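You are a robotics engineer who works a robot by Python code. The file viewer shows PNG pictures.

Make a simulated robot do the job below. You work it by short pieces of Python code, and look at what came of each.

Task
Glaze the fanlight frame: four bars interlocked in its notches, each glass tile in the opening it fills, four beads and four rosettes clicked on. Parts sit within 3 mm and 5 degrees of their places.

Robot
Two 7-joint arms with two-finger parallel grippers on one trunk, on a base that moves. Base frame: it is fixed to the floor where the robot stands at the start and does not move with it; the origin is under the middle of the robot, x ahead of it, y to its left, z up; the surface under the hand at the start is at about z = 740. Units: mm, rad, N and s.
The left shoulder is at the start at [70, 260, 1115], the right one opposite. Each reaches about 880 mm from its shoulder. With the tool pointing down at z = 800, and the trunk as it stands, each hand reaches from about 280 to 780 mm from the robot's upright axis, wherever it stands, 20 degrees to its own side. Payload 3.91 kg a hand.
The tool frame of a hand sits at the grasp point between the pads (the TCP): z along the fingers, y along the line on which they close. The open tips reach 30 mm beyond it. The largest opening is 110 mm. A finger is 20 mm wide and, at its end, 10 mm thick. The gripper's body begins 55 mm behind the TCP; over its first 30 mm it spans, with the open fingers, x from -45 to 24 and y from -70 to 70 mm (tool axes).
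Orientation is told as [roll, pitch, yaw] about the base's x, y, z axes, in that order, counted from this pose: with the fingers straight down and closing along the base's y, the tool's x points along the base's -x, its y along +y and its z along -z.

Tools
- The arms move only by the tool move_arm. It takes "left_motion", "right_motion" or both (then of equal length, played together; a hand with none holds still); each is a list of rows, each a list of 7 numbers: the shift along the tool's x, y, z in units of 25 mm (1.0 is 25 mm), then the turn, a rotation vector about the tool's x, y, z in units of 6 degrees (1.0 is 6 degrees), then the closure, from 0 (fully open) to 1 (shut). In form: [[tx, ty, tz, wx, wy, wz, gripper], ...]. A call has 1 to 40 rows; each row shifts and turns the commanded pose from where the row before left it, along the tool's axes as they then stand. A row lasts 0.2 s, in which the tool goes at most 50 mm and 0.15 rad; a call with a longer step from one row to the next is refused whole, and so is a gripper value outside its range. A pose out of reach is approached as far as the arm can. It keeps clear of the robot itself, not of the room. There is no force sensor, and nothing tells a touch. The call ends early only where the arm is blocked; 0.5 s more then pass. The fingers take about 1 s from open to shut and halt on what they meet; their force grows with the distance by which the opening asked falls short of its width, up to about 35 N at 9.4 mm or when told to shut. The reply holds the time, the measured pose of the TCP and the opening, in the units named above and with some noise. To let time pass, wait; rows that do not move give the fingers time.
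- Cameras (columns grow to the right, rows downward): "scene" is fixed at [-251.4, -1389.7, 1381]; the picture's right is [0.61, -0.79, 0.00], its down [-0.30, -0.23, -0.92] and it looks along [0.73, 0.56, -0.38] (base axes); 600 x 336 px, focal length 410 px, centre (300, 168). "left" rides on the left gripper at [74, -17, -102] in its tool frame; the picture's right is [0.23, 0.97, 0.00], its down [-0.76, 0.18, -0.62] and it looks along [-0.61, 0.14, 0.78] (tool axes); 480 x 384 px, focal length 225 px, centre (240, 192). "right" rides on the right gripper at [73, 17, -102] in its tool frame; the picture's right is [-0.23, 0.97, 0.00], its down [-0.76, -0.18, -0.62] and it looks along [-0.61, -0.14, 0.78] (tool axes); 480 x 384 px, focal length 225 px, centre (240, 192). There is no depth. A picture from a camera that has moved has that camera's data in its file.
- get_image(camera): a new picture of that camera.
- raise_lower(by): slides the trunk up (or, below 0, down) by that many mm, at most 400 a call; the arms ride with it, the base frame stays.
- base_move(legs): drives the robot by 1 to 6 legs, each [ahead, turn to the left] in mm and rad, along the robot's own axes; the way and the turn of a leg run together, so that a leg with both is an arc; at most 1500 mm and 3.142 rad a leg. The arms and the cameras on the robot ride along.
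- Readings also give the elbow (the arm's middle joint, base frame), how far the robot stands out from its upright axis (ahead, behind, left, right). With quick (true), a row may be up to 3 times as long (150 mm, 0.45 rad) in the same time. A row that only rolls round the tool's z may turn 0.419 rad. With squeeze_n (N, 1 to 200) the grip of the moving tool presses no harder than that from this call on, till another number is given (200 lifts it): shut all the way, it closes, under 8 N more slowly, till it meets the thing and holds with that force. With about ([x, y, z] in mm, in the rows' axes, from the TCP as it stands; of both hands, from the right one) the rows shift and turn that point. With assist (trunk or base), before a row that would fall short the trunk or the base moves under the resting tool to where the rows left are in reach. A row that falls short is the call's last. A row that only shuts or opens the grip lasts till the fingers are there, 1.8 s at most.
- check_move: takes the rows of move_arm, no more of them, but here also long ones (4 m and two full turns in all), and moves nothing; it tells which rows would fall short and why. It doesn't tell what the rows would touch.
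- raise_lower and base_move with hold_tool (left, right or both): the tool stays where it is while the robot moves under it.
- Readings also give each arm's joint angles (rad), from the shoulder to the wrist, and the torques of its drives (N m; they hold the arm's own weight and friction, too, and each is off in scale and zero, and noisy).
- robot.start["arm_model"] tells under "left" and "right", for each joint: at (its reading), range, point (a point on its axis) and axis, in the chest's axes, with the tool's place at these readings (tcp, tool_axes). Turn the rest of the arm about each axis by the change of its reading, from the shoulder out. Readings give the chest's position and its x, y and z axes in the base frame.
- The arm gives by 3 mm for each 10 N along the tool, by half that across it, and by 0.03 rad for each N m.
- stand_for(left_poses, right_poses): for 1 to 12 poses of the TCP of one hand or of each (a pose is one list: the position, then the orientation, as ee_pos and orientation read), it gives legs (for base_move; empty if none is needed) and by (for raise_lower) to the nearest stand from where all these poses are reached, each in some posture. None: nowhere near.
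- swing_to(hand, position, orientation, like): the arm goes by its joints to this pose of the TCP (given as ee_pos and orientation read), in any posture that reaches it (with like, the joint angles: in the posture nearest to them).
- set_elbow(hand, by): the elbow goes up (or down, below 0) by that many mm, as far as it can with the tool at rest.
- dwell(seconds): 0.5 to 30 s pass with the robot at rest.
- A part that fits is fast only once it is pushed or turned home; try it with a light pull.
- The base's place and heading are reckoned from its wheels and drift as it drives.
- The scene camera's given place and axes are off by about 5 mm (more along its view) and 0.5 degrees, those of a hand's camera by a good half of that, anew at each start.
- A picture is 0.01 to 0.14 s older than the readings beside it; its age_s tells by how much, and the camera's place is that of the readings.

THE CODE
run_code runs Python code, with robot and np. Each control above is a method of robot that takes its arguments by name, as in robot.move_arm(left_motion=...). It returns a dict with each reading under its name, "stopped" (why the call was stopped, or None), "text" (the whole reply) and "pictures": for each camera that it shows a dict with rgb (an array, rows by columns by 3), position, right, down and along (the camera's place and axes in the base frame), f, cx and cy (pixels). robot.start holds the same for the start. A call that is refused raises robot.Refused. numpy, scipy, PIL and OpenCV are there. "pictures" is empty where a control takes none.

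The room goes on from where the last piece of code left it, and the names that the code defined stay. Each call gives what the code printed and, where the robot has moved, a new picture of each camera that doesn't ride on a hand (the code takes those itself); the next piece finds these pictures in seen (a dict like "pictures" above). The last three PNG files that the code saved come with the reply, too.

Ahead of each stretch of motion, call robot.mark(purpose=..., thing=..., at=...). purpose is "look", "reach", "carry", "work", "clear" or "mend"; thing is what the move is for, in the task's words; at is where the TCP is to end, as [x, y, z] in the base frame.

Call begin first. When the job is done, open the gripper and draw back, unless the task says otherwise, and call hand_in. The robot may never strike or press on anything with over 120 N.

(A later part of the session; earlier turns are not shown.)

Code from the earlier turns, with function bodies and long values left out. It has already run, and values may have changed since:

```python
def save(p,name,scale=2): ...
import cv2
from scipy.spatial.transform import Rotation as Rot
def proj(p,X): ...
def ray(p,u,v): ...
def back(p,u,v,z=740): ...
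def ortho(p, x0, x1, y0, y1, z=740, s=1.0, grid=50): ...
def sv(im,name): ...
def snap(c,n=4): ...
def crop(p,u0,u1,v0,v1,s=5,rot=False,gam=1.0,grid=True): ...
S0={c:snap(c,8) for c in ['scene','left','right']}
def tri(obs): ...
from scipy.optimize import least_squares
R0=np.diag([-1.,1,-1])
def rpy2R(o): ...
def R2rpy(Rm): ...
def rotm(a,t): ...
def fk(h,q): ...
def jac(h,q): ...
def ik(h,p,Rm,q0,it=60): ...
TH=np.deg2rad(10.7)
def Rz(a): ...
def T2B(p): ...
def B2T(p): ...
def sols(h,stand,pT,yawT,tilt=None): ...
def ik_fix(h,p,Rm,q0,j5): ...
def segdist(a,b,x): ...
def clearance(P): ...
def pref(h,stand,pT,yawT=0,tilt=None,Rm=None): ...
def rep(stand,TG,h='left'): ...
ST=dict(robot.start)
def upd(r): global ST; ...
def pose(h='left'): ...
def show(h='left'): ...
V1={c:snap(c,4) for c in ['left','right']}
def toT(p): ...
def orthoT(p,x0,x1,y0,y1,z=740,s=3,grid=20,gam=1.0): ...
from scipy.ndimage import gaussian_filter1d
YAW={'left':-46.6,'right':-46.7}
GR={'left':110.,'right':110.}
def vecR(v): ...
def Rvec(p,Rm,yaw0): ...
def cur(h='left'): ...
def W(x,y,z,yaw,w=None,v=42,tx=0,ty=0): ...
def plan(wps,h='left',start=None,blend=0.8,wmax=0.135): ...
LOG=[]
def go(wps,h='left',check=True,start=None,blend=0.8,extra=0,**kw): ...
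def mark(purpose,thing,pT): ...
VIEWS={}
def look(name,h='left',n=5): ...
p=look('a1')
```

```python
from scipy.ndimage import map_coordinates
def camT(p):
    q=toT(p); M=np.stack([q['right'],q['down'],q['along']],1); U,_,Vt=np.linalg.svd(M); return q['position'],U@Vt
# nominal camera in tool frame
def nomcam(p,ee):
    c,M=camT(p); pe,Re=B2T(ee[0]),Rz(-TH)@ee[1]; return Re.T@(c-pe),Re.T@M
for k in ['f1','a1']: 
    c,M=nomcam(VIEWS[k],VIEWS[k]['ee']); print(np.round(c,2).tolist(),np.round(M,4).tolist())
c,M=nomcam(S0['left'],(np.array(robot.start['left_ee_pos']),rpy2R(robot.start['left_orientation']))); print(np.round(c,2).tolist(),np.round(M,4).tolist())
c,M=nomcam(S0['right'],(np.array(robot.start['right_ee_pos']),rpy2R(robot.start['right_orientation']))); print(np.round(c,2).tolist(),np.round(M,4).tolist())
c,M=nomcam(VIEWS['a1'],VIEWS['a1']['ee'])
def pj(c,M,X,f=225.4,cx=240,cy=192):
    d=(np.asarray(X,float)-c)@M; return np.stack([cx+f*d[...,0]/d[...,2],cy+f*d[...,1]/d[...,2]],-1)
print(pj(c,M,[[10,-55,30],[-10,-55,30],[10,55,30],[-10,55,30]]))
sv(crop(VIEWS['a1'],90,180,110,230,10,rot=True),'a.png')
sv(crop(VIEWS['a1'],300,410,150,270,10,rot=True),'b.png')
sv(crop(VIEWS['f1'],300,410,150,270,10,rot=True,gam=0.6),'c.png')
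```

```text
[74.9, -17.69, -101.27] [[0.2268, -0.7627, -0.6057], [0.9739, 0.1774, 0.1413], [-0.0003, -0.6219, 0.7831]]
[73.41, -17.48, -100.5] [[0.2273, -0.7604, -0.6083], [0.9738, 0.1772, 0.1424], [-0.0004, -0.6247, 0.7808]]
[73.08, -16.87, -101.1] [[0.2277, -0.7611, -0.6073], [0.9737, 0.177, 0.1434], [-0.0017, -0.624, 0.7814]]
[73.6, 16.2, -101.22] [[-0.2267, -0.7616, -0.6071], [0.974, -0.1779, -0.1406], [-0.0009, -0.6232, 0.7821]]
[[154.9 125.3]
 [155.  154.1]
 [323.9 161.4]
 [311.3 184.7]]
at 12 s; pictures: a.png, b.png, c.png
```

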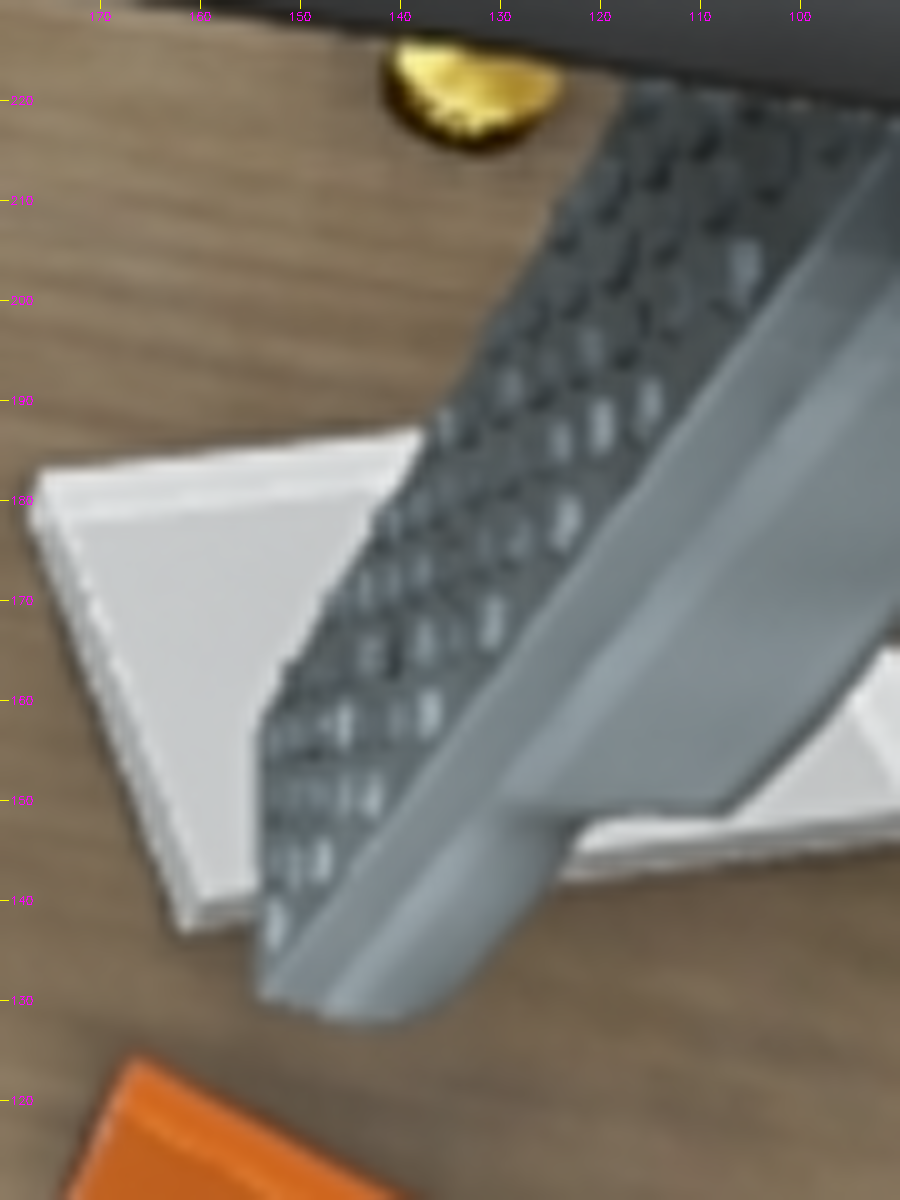

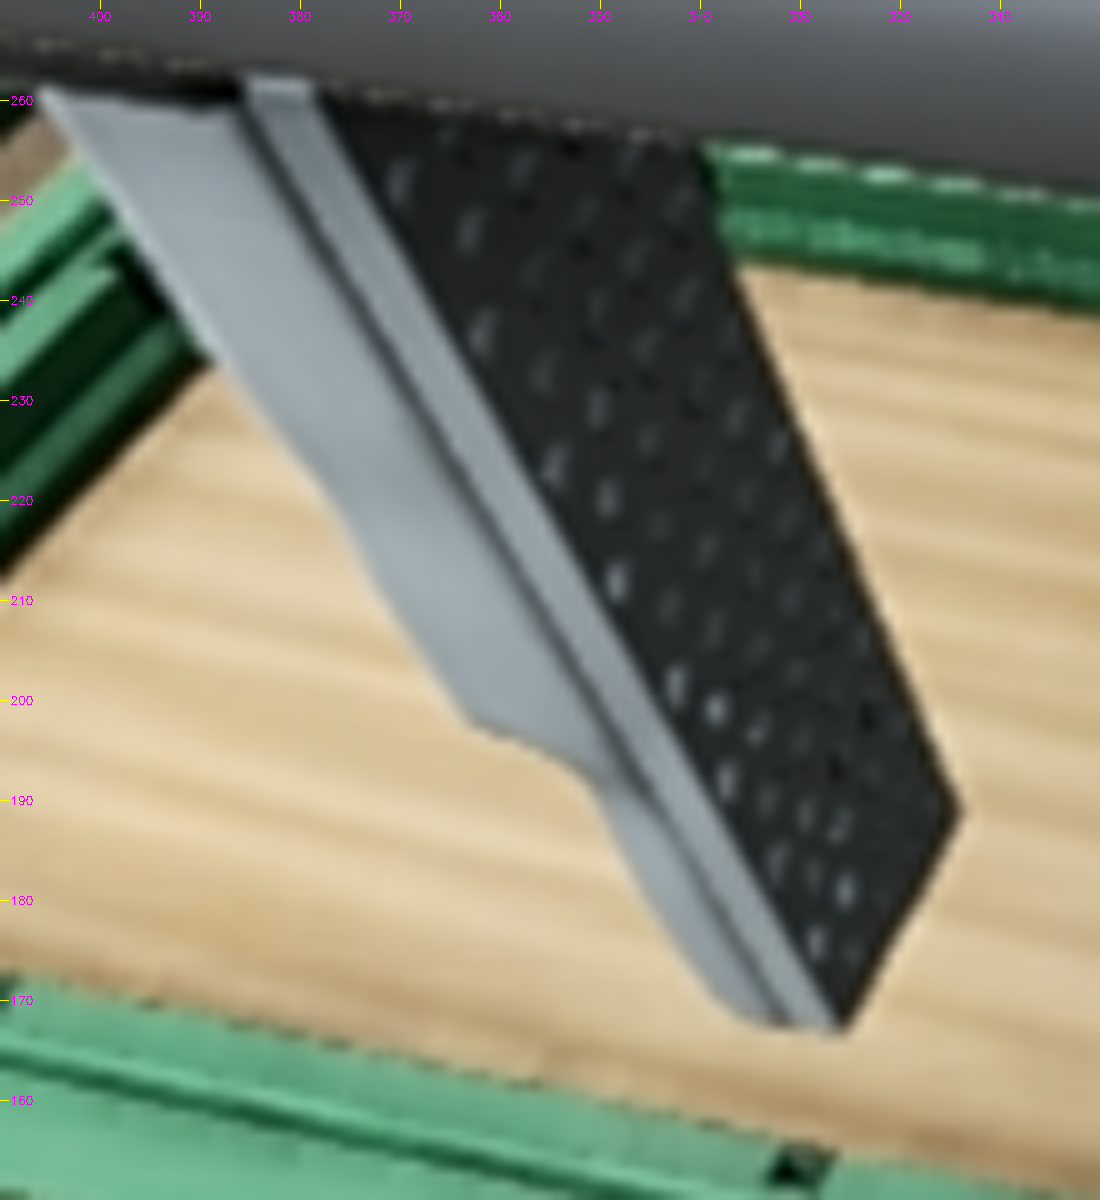

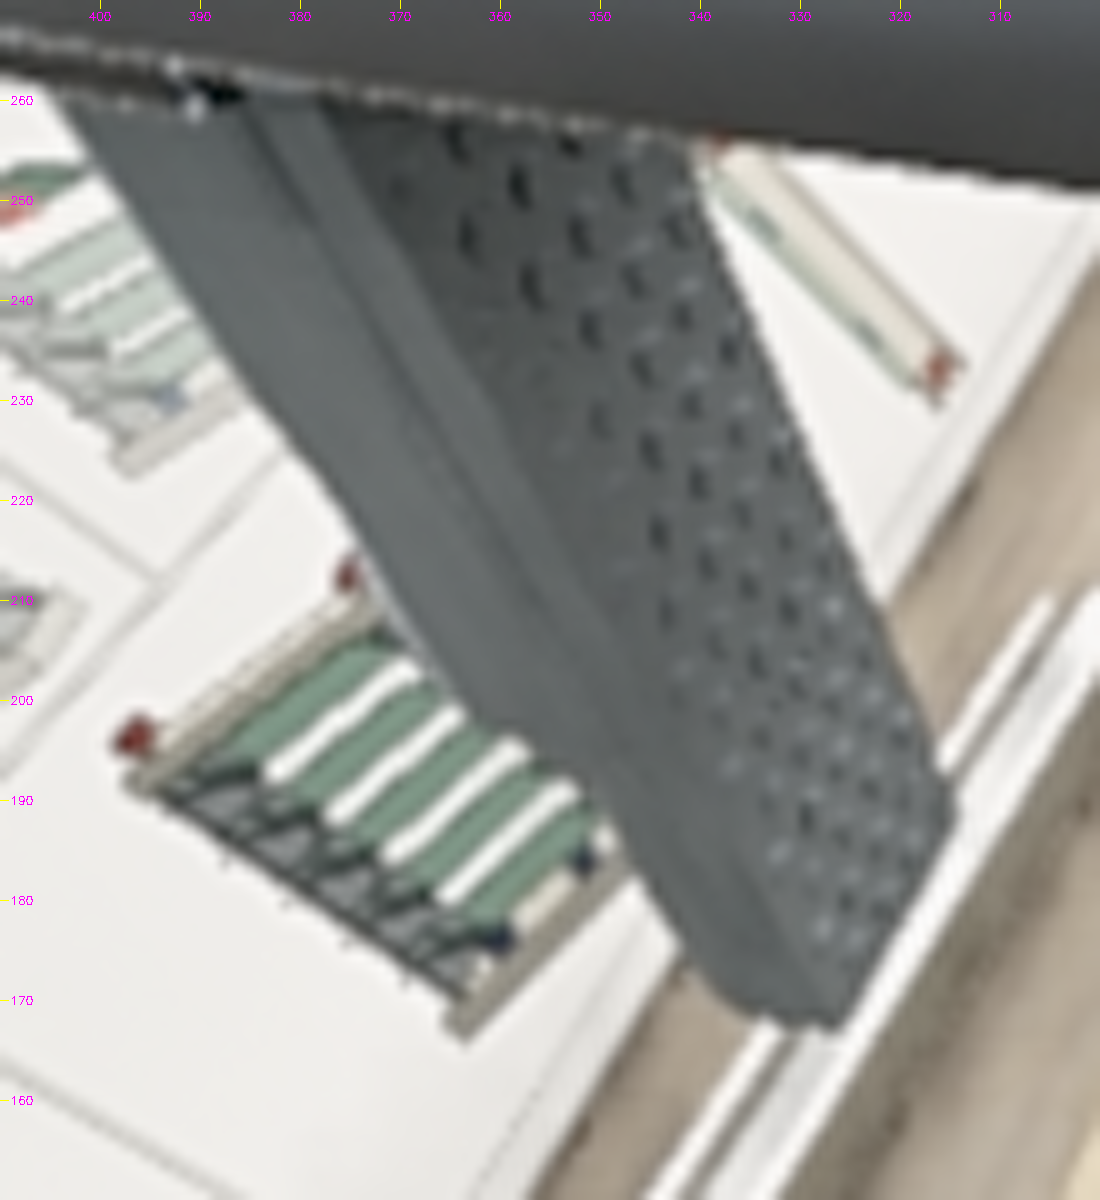

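```python
r=robot.get_image(camera='left'); print(r['text'], r.keys())
np.set_printoptions(precision=2,suppress=True,linewidth=170)
print('move',ST['left_ee_pos'],ST['left_orientation'],ST['left_joint angles'])
E=[];CC=[]
for i in range(3):
    r=upd(robot.dwell(seconds=0.5)); p=robot.get_image(camera='left')['pictures']['left']
    c,M=nomcam(p,pose('left')); print(r['time'],r['left_ee_pos'],r['left_orientation'],r['left_joint angles'],r['left_joint torques'],r['robot x, y, heading'],r['chest position'])
    print('   ',p['position'],c,np.round(M,4).tolist())
```

```text
taken dict_keys(['stopped', 'text', 'taken', 'pictures'])
move [759.4, -295.2, 906.2] [0.0, 0.0, -2.952] [1.953, 0.569, -2.201, 1.937, -1.072, 0.157, 0.552]
12.2 [759.3, -295.2, 906.2] [0.0, 0.0, -2.952] [1.953, 0.569, -2.201, 1.937, -1.07, 0.157, 0.553] [23.08, -1.59, 6.93, -0.06, -0.19, 0.17, 0.02] [205.3, -216.5, -0.627] [204.7, -216.0, 1169.9]
    [ 828.1 -264.1 1006.7] [  73.43  -17.58 -100.5 ] [[0.2286, -0.7601, -0.6082], [0.9735, 0.1782, 0.1432], [-0.0004, -0.6249, 0.7807]]
12.7 [759.3, -295.2, 906.3] [0.0, 0.0, -2.951] [1.953, 0.569, -2.201, 1.937, -1.07, 0.157, 0.553] [22.88, -1.33, 6.96, -0.07, -0.2, 0.16, 0.0] [205.3, -216.5, -0.627] [204.7, -216.0, 1169.9]
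    [ 828.  -264.1 1006.8] [  73.35  -17.52 -100.5 ] [[0.2278, -0.7603, -0.6083], [0.9737, 0.1776, 0.1427], [-0.0005, -0.6248, 0.7808]]
13.2 [759.3, -295.2, 906.3] [0.0, 0.0, -2.951] [1.953, 0.569, -2.201, 1.937, -1.07, 0.157, 0.553] [22.59, -1.13, 7.09, -0.23, -0.21, 0.16, 0.0] [205.3, -216.5, -0.627] [204.7, -216.0, 1169.9]
    [ 828.  -264.1 1006.8] [  73.35  -17.52 -100.5 ] [[0.2278, -0.7603, -0.6083], [0.9737, 0.1776, 0.1428], [-0.0006, -0.6248, 0.7808]]
at 13 s; pictures: scene
```

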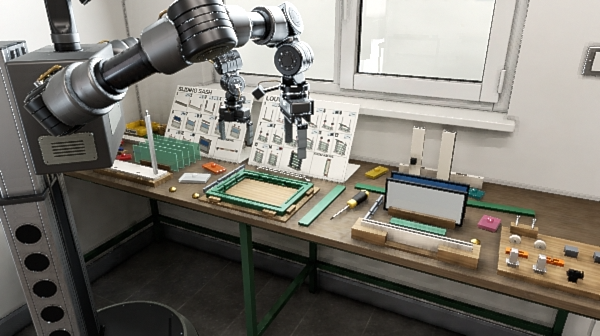

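```python
def gmask(p,w,held=None):
    h=p['hand']; m=np.zeros((384,480),np.uint8); c,M=CN[h]
    if h=='left': poly=[(0,200),(50,196),(80,205),(130,217),(410,256),(425,275),(480,300),(480,384),(0,384)]
    else: poly=[(0,290),(55,270),(75,244),(380,198),(415,193),(440,215),(480,215),(480,384),(0,384)]
    cv2.fillPoly(m,[np.array(poly,np.int32)],1)
    for s in (-1,1):
        P=[[x,s*(w/2+y),z] for x in (-12,11) for (y,z) in [(-1,31),(10,31),(17,8),(19,-50),(-1,-50)]]
        cv2.fillConvexPoly(m,cv2.convexHull(np.round(pj(c,M,P)).astype(np.int32)),1)
    if held is not None:
        for P in held: cv2.fillConvexPoly(m,cv2.convexHull(np.round(pj(c,M,P)).astype(np.int32)),1)
    return cv2.dilate(m,np.ones((7,7),np.uint8))
def orth(M): U,_,Vt=np.linalg.svd(np.array(M)); return U@Vt
CN={'left':(np.array([73.8,-17.3,-101.0]),orth([[0.2273,-0.7614,-0.6071],[0.9738,0.1772,0.1424],[-0.0008,-0.6235,0.7818]])),
    'right':(np.array([73.4,16.8,-101.4]),orth([[-0.2267,-0.7616,-0.6071],[0.974,-0.1779,-0.1406],[-0.0009,-0.6232,0.7821]]))}
def prep(p,w,held=None):
    p['mask']=gmask(p,w,held); p['w']=w
    lin=np.clip(np.asarray(p['rgb'],float),0,255)
    p['img']=lin; return p
def edges(p,c,M,P1,P2,k=2.5,step=3.0,thr=10,sign=None,chan=None,m0=0.04):
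    # returns list of (t, uv)
    P1=np.asarray(P1,float);P2=np.asarray(P2,float)
    tt=np.linspace(m0,1-m0,400); X=P1+tt[:,None]*(P2-P1); ok=((X-c)@M[:,2])>20
    if ok.sum()<3: return np.zeros(0),np.zeros((0,2))
    tt=tt[ok]; uv=pj(c,M,X[ok],p['f'],p['cx'],p['cy'])
    H,Wd=p['rgb'].shape[:2]
    ok=(uv[:,0]>k+2)&(uv[:,0]<Wd-k-2)&(uv[:,1]>k+2)&(uv[:,1]<H-k-2)
    if ok.sum()<3: return np.zeros(0),np.zeros((0,2))
    tt=tt[ok];uv=uv[ok]; s=np.r_[0,np.cumsum(np.linalg.norm(np.diff(uv,axis=0),axis=1))]
    n=max(int(s[-1]/step),1); si=(np.arange(n)+0.5)*s[-1]/n
    t=np.interp(si,s,tt); U=np.stack([np.interp(si,s,uv[:,i]) for i in (0,1)],1)
    d=uv[-1]-uv[0]; d/=np.linalg.norm(d); nn=np.array([-d[1],d[0]])
    ok=p['mask'][U[:,1].astype(int),U[:,0].astype(int)]==0; t=t[ok];U=U[ok]
    if len(t)==0: return np.zeros(0),np.zeros((0,2))
    o=np.arange(-k-1,k+1.01,0.25); a=np.linspace(-1,1,5)*min(step/2,1.5)
    G=U[:,None,None,:]+o[None,:,None,None]*nn+a[None,None,:,None]*d
    pr=np.stack([cv2.remap(p['img'][...,ch].astype('float32'),(G[...,0]-0.5).reshape(len(U),-1).astype('float32'),(G[...,1]-0.5).reshape(len(U),-1).astype('float32'),cv2.INTER_CUBIC).reshape(G.shape[:3]).mean(2) for ch in range(3)],-1)
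    g=gaussian_filter1d(pr,1.6,axis=1,order=1)*4
    if chan is None: g=np.linalg.norm(g,axis=2)
    else:
        g=g@np.asarray(chan,float); g=np.abs(g) if sign is None else g*sign
    g=g[:,3:-3]; oo=o[3:-3]; i=g[:,1:-1].argmax(1)+1; j=np.arange(len(U))
    y0,y1,y2=g[j,i-1],g[j,i],g[j,i+1]; ok=(y1>thr)&(y1>=y0)&(y1>=y2)
    off=oo[i]+0.25*0.5*(y0-y2)/np.where(np.abs(y0-2*y1+y2)>1e-9,y0-2*y1+y2,-1)
    return t[ok],(U+off[:,None]*nn)[ok]
def linres(c,M,P1,P2,uv,p):
    n=np.cross(np.asarray(P1)-c,np.asarray(P2)-c)@M
    r=np.c_[(uv[:,0]-p['cx'])/p['f'],(uv[:,1]-p['cy'])/p['f'],np.ones(len(uv))]
    return p['f']*(r@n)/np.hypot(n[0],n[1])
def place(o,P): # o: x,y,ang(deg)
    P=np.asarray(P,float); return P@Rz(np.deg2rad(o[2])).T+[o[0],o[1],0]
def rect(a,b,z): return [([-a,-b,z],[a,-b,z]),([a,-b,z],[a,b,z]),([a,b,z],[-a,b,z]),([-a,b,z],[-a,-b,z])]
def corr(c,M,d): return c+M@d[:3], M@Rot.from_rotvec(np.asarray(d[3:6])/1000).as_matrix()
def overlay(p,c,M,segs,box=(0,480,0,270),s=3,pts=None,gam=1.0,col=(255,0,0)):
    u0,u1,v0,v1=box; im=crop(p,u0,u1,v0,v1,s,rot=False,gam=gam,grid=False)
    for P1,P2 in segs:
        X=np.linspace(P1,P2,30); X=X[((X-c)@M[:,2])>20]
        if len(X)<2: continue
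        uv=(pj(c,M,X,p['f'],p['cx'],p['cy'])-[u0,v0])*s-0.5
        cv2.polylines(im,[np.round(uv*16).astype(np.int32)],False,col,1,cv2.LINE_AA,4)
    if pts is not None:
        for q in (pts-[u0,v0])*s-0.5: cv2.circle(im,tuple(np.round(q*16).astype(int).tolist()),20,(255,255,0),-1,cv2.LINE_AA,4)
    return np.ascontiguousarray(im[::-1,::-1]) if p.get('hand') else im
V1['left']['hand']='left'; VIEWS['f0']=V1['left']
for k in ['f0','f1','a1']: prep(VIEWS[k],110)
# per-view first fit of the frame's top, camera as given
def frame_segs(F,c):
    o=F[:3]; z,ao,bo,ai,bi=F[3:8]
    return [(place(o,a),place(o,b)) for a,b in rect(ao,bo,z)+rect(ai,bi,z)]
GCH=[-1,1.3,-0.3]
def fit_frame_free(p,F0,c,M):
    F=np.array(F0,float)
    for k in (5,3,2,1.5):
        sg=frame_segs(F,c); E=[edges(p,c,M,a,b,k=k) for a,b in sg]
        def f(x):
            G=F.copy(); G[[0,1,2,4,5,6,7]]=x; sg=frame_segs(G,c)
            return np.concatenate([linres(c,M,a,b,e[1],p) for (a,b),e in zip(sg,E)]+[0.01*(x-np.array(F0)[[0,1,2,4,5,6,7]])])
        s=least_squares(f,F[[0,1,2,4,5,6,7]],loss='soft_l1',f_scale=0.3); F[[0,1,2,4,5,6,7]]=s.x
    return F,E,s.fun
for k,F0,nm in [('f0',[579,-609,0.2,768,113,151,86.5,124.5],'a'),('f1',[576,-610,0.3,768,114,152,87,125],'b'),('a1',[571,-611,0.3,768,114,152,87,125],'c')]:
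    p=VIEWS[k]; c,M=camT(p); F,E,res=fit_frame_free(p,F0,c,M); print(k,F,np.median(np.abs(res)))
    sv(overlay(p,c,M,frame_segs(F,c),pts=np.vstack([e[1] for e in E])),nm+'.png')
```

```text
f0 [ 578.51 -613.88    0.35  768.    113.56  155.45   87.42  120.22] 0.07513223769140748
f1 [ 576.14 -609.92    0.43  768.    114.11  151.73   87.62  125.52] 0.09735192946060131
a1 [ 571.27 -611.42    0.41  768.    114.29  152.96   86.97  124.41] 0.09491317476735367
at 13 s; pictures: a.png, b.png, c.png
```

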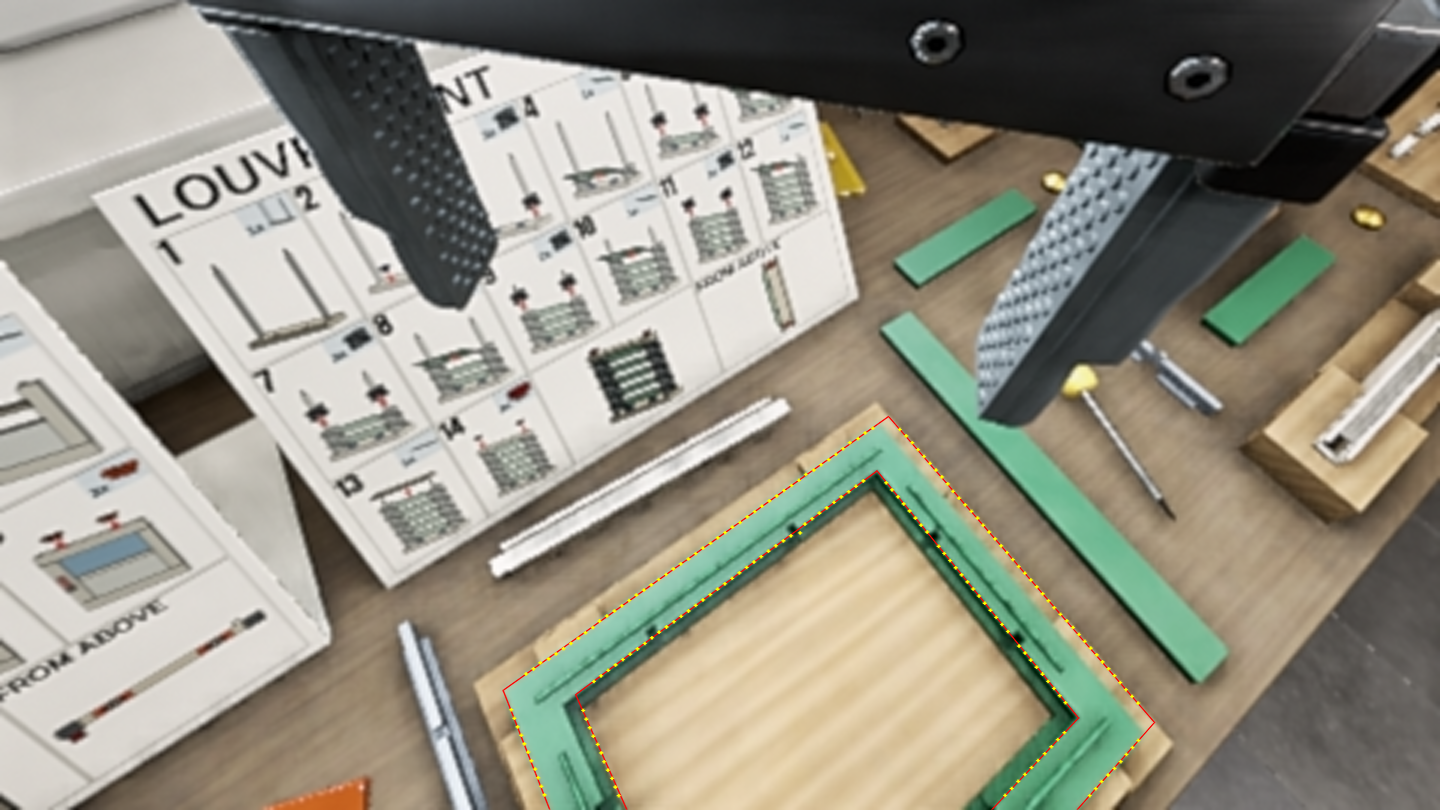

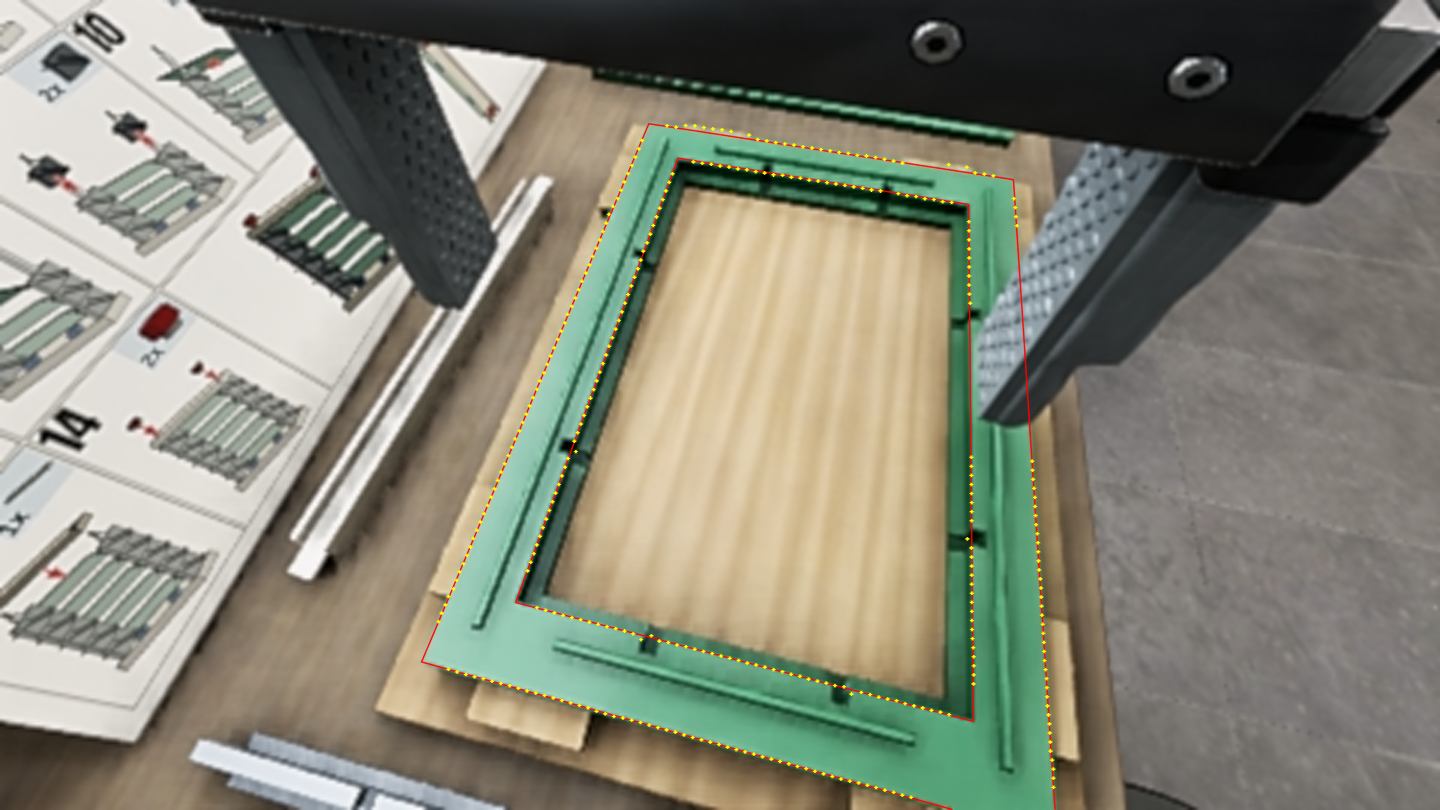

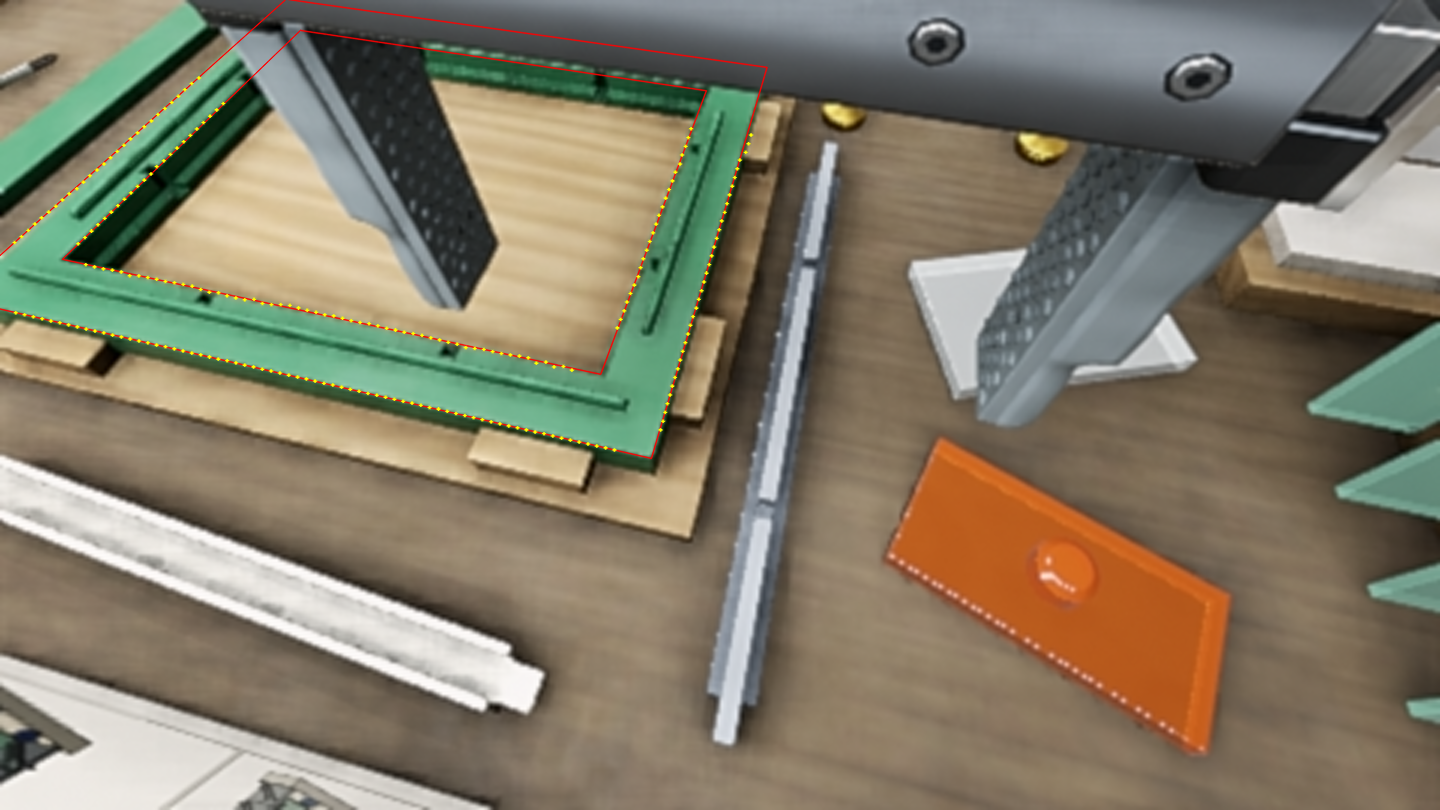

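```python
LUM=[0.3,0.59,0.11]; CHR=[-1,1,0]
def sedges(p,c,M,a,b,out,chan,k,step=3.0,thr=4,m0=0.04):
    # out: 3D direction toward the side where chan is LOWER
    a=np.asarray(a,float);b=np.asarray(b,float)
    X=np.linspace(a,b,21); X=X[((X-c)@M[:,2])>20]
    if len(X)<2: return np.zeros((0,2))
    u=pj(c,M,X[[0,-1]],p['f'],p['cx'],p['cy']); d=u[1]-u[0]; nn=np.array([-d[1],d[0]])
    m=X[len(X)//2]; o=pj(c,M,m+0.5*np.asarray(out),p['f'],p['cx'],p['cy'])-pj(c,M,m,p['f'],p['cx'],p['cy'])
    return edges(p,c,M,a,b,k=k,step=step,thr=thr,sign=-np.sign(o@nn),chan=chan,m0=m0)[1]
OUT=np.array([[0,-1,0],[1,0,0],[0,1,0],[-1,0,0.]])
def frame_model(F,c):
    o=F[:3]; z,ao,bo,ai,bi=F[3:8]; S=[]; Rm=Rz(np.deg2rad(o[2]))
    for sgn,(A,B) in ((1,(ao,bo)),(-1,(ai,bi))):
        for (a,b),n in zip(rect(A,B,z),OUT):
            a,b,n=place(o,a),place(o,b),Rm@n*sgn
            vis=(c-a)@n/(c[2]-z)
            if sgn==1: ch=LUM if vis>0.15 else (CHR if vis<0.0 else None)
            else: ch=LUM if vis>-0.25 else (CHR if vis<-0.55 else None)
            S.append((a,b,n,ch))
    return S
def bar_model(B,c):
    o=B[:3]; z,hl,hw=B[3:6]; Rm=Rz(np.deg2rad(o[2]))
    return [(place(o,a),place(o,b),Rm@n,LUM) for (a,b),n in zip(rect(hl,hw,z),OUT)]
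def toolpose(p,src):
    cn,Mn=CN[p['hand']]
    if src=='cam' or 'ee' not in p:
        c,M=camT(p); Re=M@Mn.T; return c-Re@cn,Re
    return B2T(p['ee'][0]),Rz(-TH)@p['ee'][1]
DM={'left':np.zeros(6),'right':np.zeros(6)}
def mount(h,d=None): return corr(*CN[h],DM[h] if d is None else d)
def vcam(p,d=None,e=None,src='cam'):
    pe,Re=toolpose(p,src)
    if e is not None: pe=pe+e[:3]; Re=Rot.from_rotvec(np.asarray(e[3:])/1000).as_matrix()@Re
    cm,Mm=mount(p['hand'],d); return pe+Re@cm,Re@Mm
TIPS={'left':np.array([[153.8,130.3],[154.3,156.5],[325.5,167],[314,189]])}
def BA(h,obs,objs,src='cam',se=(0.5,1.0),ks=(3,2,1.5),init=None,fixmount=False,verbose=True,sig=0.5):
    # obs: {view:[object names]}, objs: {name:(model fn, params, prior sigmas)}
    names=list(objs); vs=list(obs); x0=np.concatenate([DM[h],[9.5]]+[np.zeros(6) if init is None or v not in init else init[v] for v in vs]+[np.array(objs[n][1],float) for n in names])
    def un(x):
        d=DM[h] if fixmount else x[:6]; E={v:x[7+6*i:13+6*i] for i,v in enumerate(vs)}; O={}; j=7+6*len(vs)
        for n in names: l=len(objs[n][1]); O[n]=x[j:j+l]; j+=l
        return d,E,O
    x=x0.copy()
    for k in ks:
        d,E,O=un(x); MS=[]
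        for v in vs:
            p=VIEWS[v]; c,M=vcam(p,d,E[v],src)
            for n in obs[v]:
                for i,s in enumerate(objs[n][0](O[n],c)):
                    if s[3] is None: continue
                    uv=sedges(p,c,M,s[0],s[1],s[2],s[3],k,**(s[4] if len(s)>4 else {}))
                    if len(uv): MS.append((v,n,i,uv))
        def f(x,parts=False):
            d,E,O=un(x); cams={v:vcam(VIEWS[v],d,E[v],src) for v in vs}; mod={(v,n):objs[n][0](O[n],cams[v][0]) for v in vs for n in obs[v]}
            r=[linres(*cams[v],*mod[v,n][i][:2],uv,VIEWS[v]) for v,n,i,uv in MS]
            if parts: return r
            r=[np.sign(q)*np.sqrt(2*(np.sqrt(1+(q/0.25)**2)-1))*0.25/sig/np.sqrt(max(1,len(q)/12)) for q in r]
            pr=[x[:3]/3,x[3:6]/5,[(x[6]-9.5)/1]]+[np.r_[E[v][:3]/VIEWS[v].get('se',se)[0],E[v][3:]/VIEWS[v].get('se',se)[1]] for v in vs]+[(O[n]-np.array(objs[n][1]))/np.array(objs[n][2]) for n in names]
            if h in TIPS and not fixmount: pr.append(((pj(*mount(h,d),[[x[6],-55,30],[-x[6],-55,30],[x[6],55,30],[-x[6],55,30]])-TIPS[h])/0.5).ravel())
            return np.concatenate(r+pr)
        s=least_squares(f,x,method='lm'); x=s.x
    d,E,O=un(x); sd=np.sqrt(np.diag(np.linalg.pinv(s.jac.T@s.jac))); sdO=un(sd)[2]
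    if verbose:
        if not fixmount: print('cost',2*s.cost,'mount',d,'+-',sd[:6],'tip',x[6],'cam in tool',mount(h,d)[0])
        for v in vs: print('  ',v,E[v])
        for n in names: print('  ',n,O[n],'+-',sdO[n])
        if verbose>1:
            for (v,n,i,uv),q in zip(MS,f(x,True)): print('      ',v,n,i,len(q),round(float(np.median(q)),2),round(float(np.std(q)),2))
    return d,E,O,MS
VIEWS['f0']['ee']=(np.array([747.8,-454.9,1153.9]),rpy2R([0,0,-0.627]))
objs={'frame':(frame_model,[575.5,-610,0.4,768,114,152,87,125],[50]*8)}
obs={'f0':['frame'],'f1':['frame'],'a1':['frame']}
init={'f0':np.array([-3,-1,0,0,0,0.]),'f1':np.array([0,0,0,0,0,0.]),'a1':np.array([4,1,0,0,0,0.])}
for src in ('cam','ee'): d,E,O,MS=BA('left',obs,objs,src,init=init,verbose=2 if src=='cam' else 1)
```

```text
cost 25.860974266656918 mount [-1.34 -2.1   3.55  6.4   3.85 -3.27] +- [0.43 0.32 0.42 1.77 2.43 2.12] tip 9.131921685435366 cam in tool [ 72.94 -18.47 -96.92]
   f0 [-0.38  0.49 -0.13  0.86  0.53 -0.08]
   f1 [ 0.02 -0.47  0.25 -0.89 -0.07 -0.09]
   a1 [ 0.36 -0.02 -0.12  0.12 -0.2   0.29]
   frame [ 575.52 -607.41    0.73  766.17  113.13  149.92   86.9   123.73] +- [0.74 0.7  0.16 1.38 0.45 0.52 0.35 0.47]
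       f0 frame 0 41 0.04 0.09
       f0 frame 1 47 -0.07 0.11
       f0 frame 2 11 -0.14 0.15
       f0 frame 3 7 -0.01 0.12
       f0 frame 4 30 0.05 0.05
       f0 frame 5 40 0.12 0.1
       f0 frame 6 9 0.09 0.06
       f0 frame 7 10 -0.0 0.04
       f1 frame 0 37 0.04 0.12
       f1 frame 1 59 0.01 0.19
       f1 frame 3 40 0.06 0.15
       f1 frame 4 29 -0.07 0.1
       f1 frame 5 47 -0.02 0.11
       f1 frame 6 46 0.01 0.11
       f1 frame 7 35 -0.17 0.17
       a1 frame 0 29 0.09 0.1
       a1 frame 1 69 -0.03 0.06
       a1 frame 2 35 0.07 0.16
       a1 frame 4 23 -0.07 0.07
cost 21.578917342963496 mount [-1.12 -2.14  3.55  6.07  2.78 -4.1 ] +- [0.43 0.32 0.42 1.76 2.42 2.12] tip 9.13358177738762 cam in tool [ 73.02 -18.27 -96.89]
   f0 [-0.14 -0.04  0.07 -0.07  0.2   0.2 ]
   f1 [ 0.13  0.4  -0.07  0.23 -0.22 -0.2 ]
   a1 [ 0.   -0.36  0.01 -0.09  0.05  0.19]
   frame [ 576.23 -607.54    0.73  766.82  112.76  149.54   86.61  123.34] +- [0.74 0.7  0.16 1.38 0.45 0.52 0.35 0.47]
at 13 s; pictures: none, as the robot has not moved
```

```python
def toolpose(p,src='avg'):
    cn,Mn=CN[p['hand']]
    c,M=camT(p); Rc=M@Mn.T; pc=c-Rc@cn
    if src=='cam' or 'ee' not in p: return pc,Rc
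    pe,Re=B2T(p['ee'][0]),Rz(-TH)@p['ee'][1]
    if src=='ee': return pe,Re
    Ra=orth(Rc+Re); return 0.5*(pe+c-Ra@cn),Ra
def flange_model(B,c):
    o=B[:3]; z,hl,hw=B[3:6]; Rm=Rz(np.deg2rad(o[2]))
    return [(place(o,a),place(o,b),Rm@n,[-1,0,1]) for (a,b),n in zip(rect(hl,hw,z),OUT)]
def board_model(B,c):
    o=B[:3]; z,hl,hw=B[3:6]; Rm=Rz(np.deg2rad(o[2]))
    return [(place(o,a),place(o,b),Rm@n,LUM) for (a,b),n in zip(rect(hl,hw,z),OUT)]
DM['left']=np.array([-1.2,-2.1,3.55,6.2,3.3,-3.7])
objs={'frame':(frame_model,[576,-607.5,0.73,766.5,113,149.7,86.8,123.5],[50]*8),'A':(bar_model,[633,-413.5,0.7,756,129.5,3],[5,5,2,4,5,1])}
obs={'f0':['frame'],'f1':['frame','A'],'a1':['frame','A']}
d,E,O,MS=BA('left',obs,objs,'avg',verbose=2,se=(0.4,0.8))
def cal(p,e=None):
    c,M=vcam(p,None,e,'avg'); q=dict(p); Rb=Rz(TH)
    q['position']=Rb@c; q['right'],q['down'],q['along']=(Rb@M).T; return q
DM['left']=d.copy(); EV=dict(E)
def orthoL(p,o,x0,x1,y0,y1,z,s=4,grid=10,gam=1.0,e=None):
    # ortho view in an object's own axes (o: x,y,deg in bench axes)
    c,M=vcam(p,None,e,'avg'); Rm=Rz(np.deg2rad(o[2])); q=dict(p)
    q['position']=Rm.T@(c-[o[0],o[1],0]); q['right'],q['down'],q['along']=(Rm.T@M).T
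    q['rgb']=255*(np.clip(np.asarray(p['rgb'],float),0,255)/255)**gam
    return ortho(q,x0,x1,y0,y1,z,s,grid)
A=O['A'];F=O['frame']
sv(np.hstack([orthoL(VIEWS[v],A,-140,140,-30,30,A[3],5,e=E[v]) for v in ('a1','f1','f0')]),'a.png')
sv(orthoL(VIEWS['f1'],F,-120,120,-160,160,F[3],5,e=E['f1']),'b.png')
```

```text
cost 25.86032125662667 mount [-1.3  -2.07  3.53  6.55  3.86 -3.53] +- [0.39 0.3  0.41 1.62 2.21 2.05] tip 9.133598247997536 cam in tool [ 72.94 -18.43 -96.95]
   f0 [-0.17  0.16 -0.04  0.28  0.23 -0.01]
   f1 [ 0.08  0.03  0.19 -0.22 -0.14  0.03]
   a1 [ 0.09 -0.19 -0.13  0.04 -0.05  0.08]
   frame [ 576.03 -607.28    0.74  766.77  112.89  149.59   86.71  123.46] +- [0.64 0.6  0.15 1.19 0.39 0.44 0.31 0.41]
   A [ 631.7  -414.87    0.7   753.78  130.81    3.06] +- [3.81 0.42 0.18 2.41 3.81 0.07]
       f0 frame 0 41 0.02 0.08
       f0 frame 1 47 -0.09 0.11
       f0 frame 2 11 -0.13 0.15
       f0 frame 3 7 0.0 0.13
       f0 frame 4 30 0.04 0.05
       f0 frame 5 40 0.11 0.1
       f0 frame 6 9 0.1 0.06
       f0 frame 7 10 0.01 0.03
       f1 frame 0 37 0.06 0.12
       f1 frame 1 59 -0.01 0.17
       f1 frame 3 40 0.05 0.15
       f1 frame 4 29 -0.07 0.1
       f1 frame 5 47 -0.03 0.1
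       f1 frame 6 46 0.0 0.12
       f1 frame 7 35 -0.19 0.17
       f1 A 0 20 -0.01 0.12
       f1 A 2 12 -0.09 0.12
       a1 frame 0 29 0.08 0.1
       a1 frame 1 69 -0.01 0.07
       a1 frame 2 35 0.08 0.17
       a1 frame 4 23 -0.05 0.08
       a1 A 0 62 0.03 0.23
       a1 A 2 63 0.1 0.12
       a1 A 3 1 0.03 0.0
at 13 s; pictures: a.png, b.png
```

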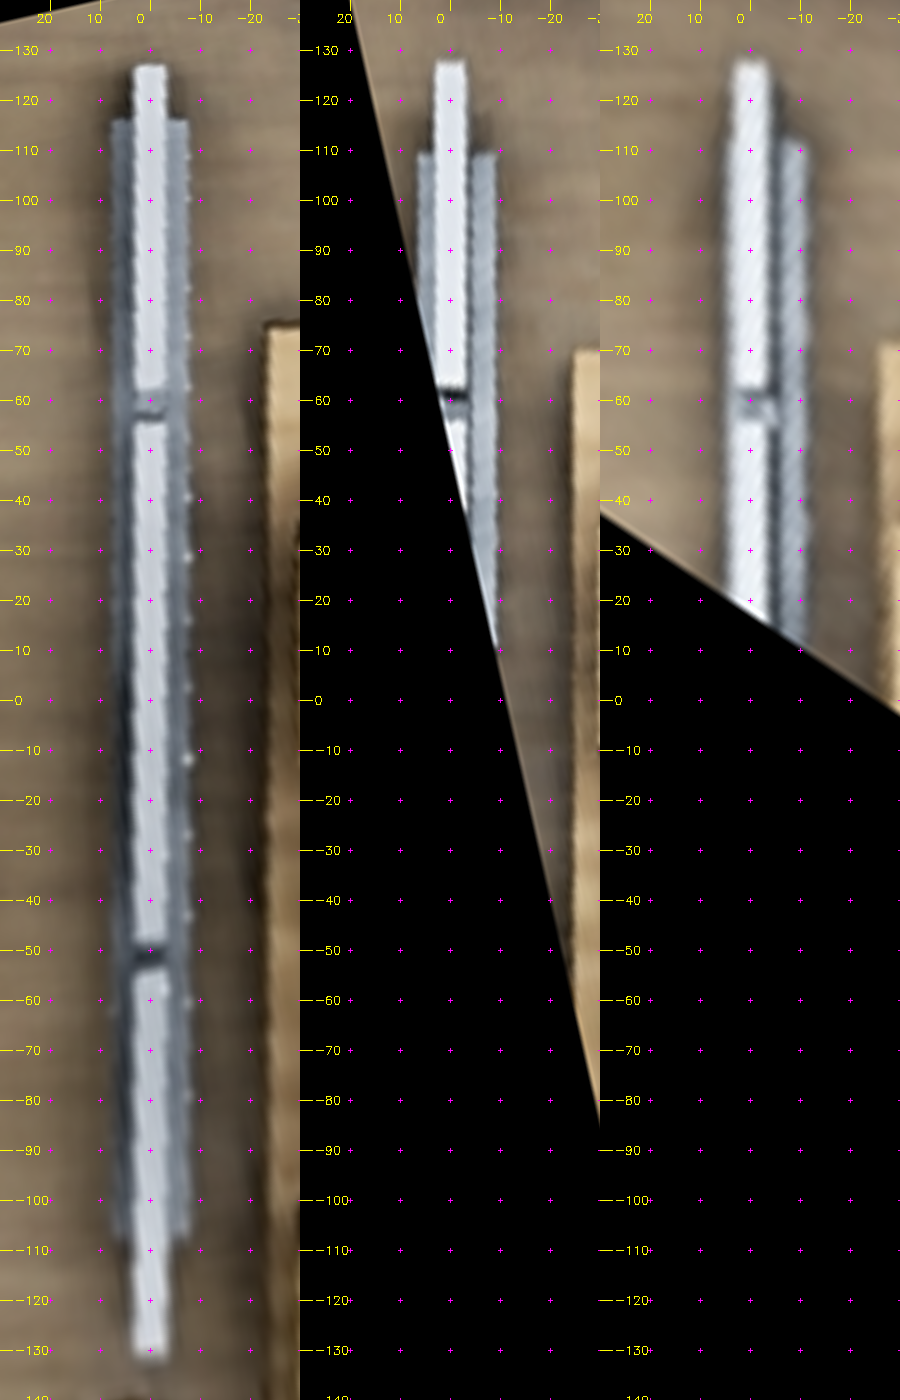

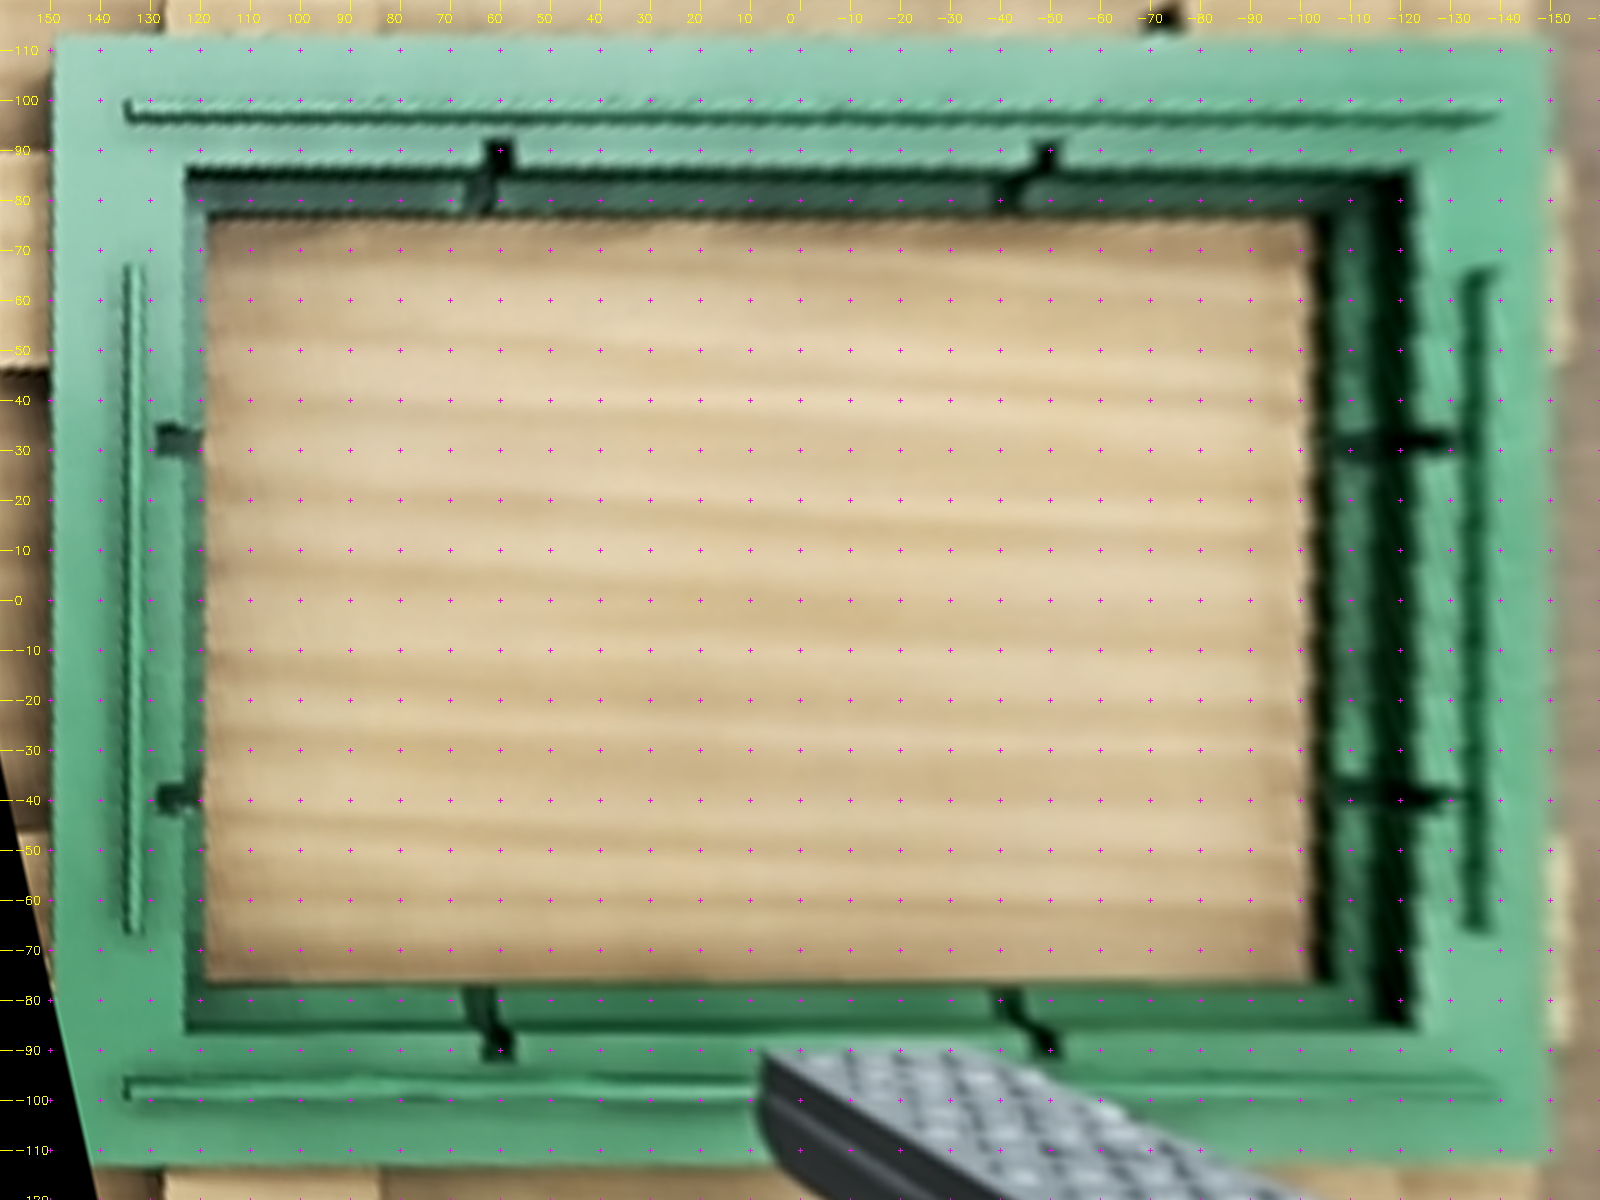

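```python
def look(name,h='left',n=4,held=None):
    ps=[robot.get_image(camera=h)['pictures'][h] for i in range(n)]
    p=dict(ps[-1]); p['rgb']=np.mean([np.asarray(q['rgb'],float) for q in ps],0)
    p['hand']=h; p['base']=list(ST['robot x, y, heading']); p['ee']=pose(h); p['q']=list(ST[h+'_joint angles']); p['cmd']=LOG[-1][1] if LOG else None
    prep(p,ST[h+'_width'],held); VIEWS[name]=p; return p
def tp(p,e=None):
    pe,Re=toolpose(p)
    if e is not None: pe=pe+e[:3]; Re=Rot.from_rotvec(np.asarray(e[3:])/1000).as_matrix()@Re
    return Rvec(pe,Re,YAW[p['hand']])
r=go([W(630.3,-414.9,835,-179.3,w=24),W(630.3,-414.9,797,-179.3,w=20,v=25)])
p=look('a2'); print(tp(p))
sv(crop(p,0,480,0,270,3,rot=True),'a.png')
objs['A']=(bar_model,[630.3,-414.9,0.7,755,128.5,3],[5,5,2,4,1,1])
obs['a2']=['frame','A']
d,E,O,MS=BA('left',obs,objs,'avg',verbose=1,se=(0.4,0.8))
```

```text
rows 7 err [-1.15, 1.3, -0.7, 0.09, 0.17, 0.17]
left t 15.3 T [ 629.15 -413.6   796.3 ] rpyT [-0.17, -0.17, -179.21] w 20.0 q [1.676, 0.515, -2.176, 2.014, -1.028, -0.14, 0.688] elbT [ 751.95 -255.96 1185.7 ] chest z 1167.3
[ 629.57 -413.34  796.5  -179.24    0.19    0.12]
cost 33.5386352371738 mount [-1.12 -1.99  3.43  7.13  2.97 -3.52] +- [0.35 0.28 0.41 1.38 1.99 1.96] tip 9.143531077585909 cam in tool [ 72.98 -18.25 -97.08]
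   f0 [-0.12  0.21 -0.04  0.36  0.16 -0.1 ]
   f1 [-0.03  0.18  0.13 -0.16 -0.02  0.22]
   a1 [ 0.14  0.   -0.06  0.1  -0.09  0.06]
   a2 [ 0.   -0.39 -0.03 -0.08  0.06 -0.09]
   frame [ 575.74 -607.24    0.71  766.31  113.09  149.7    86.84  123.65] +- [0.51 0.51 0.15 0.77 0.26 0.3  0.21 0.26]
   A [ 629.98 -414.57    0.68  753.53  128.97    3.06] +- [0.77 0.3  0.16 1.14 0.7  0.05]
at 15 s; pictures: scene, a.png
```

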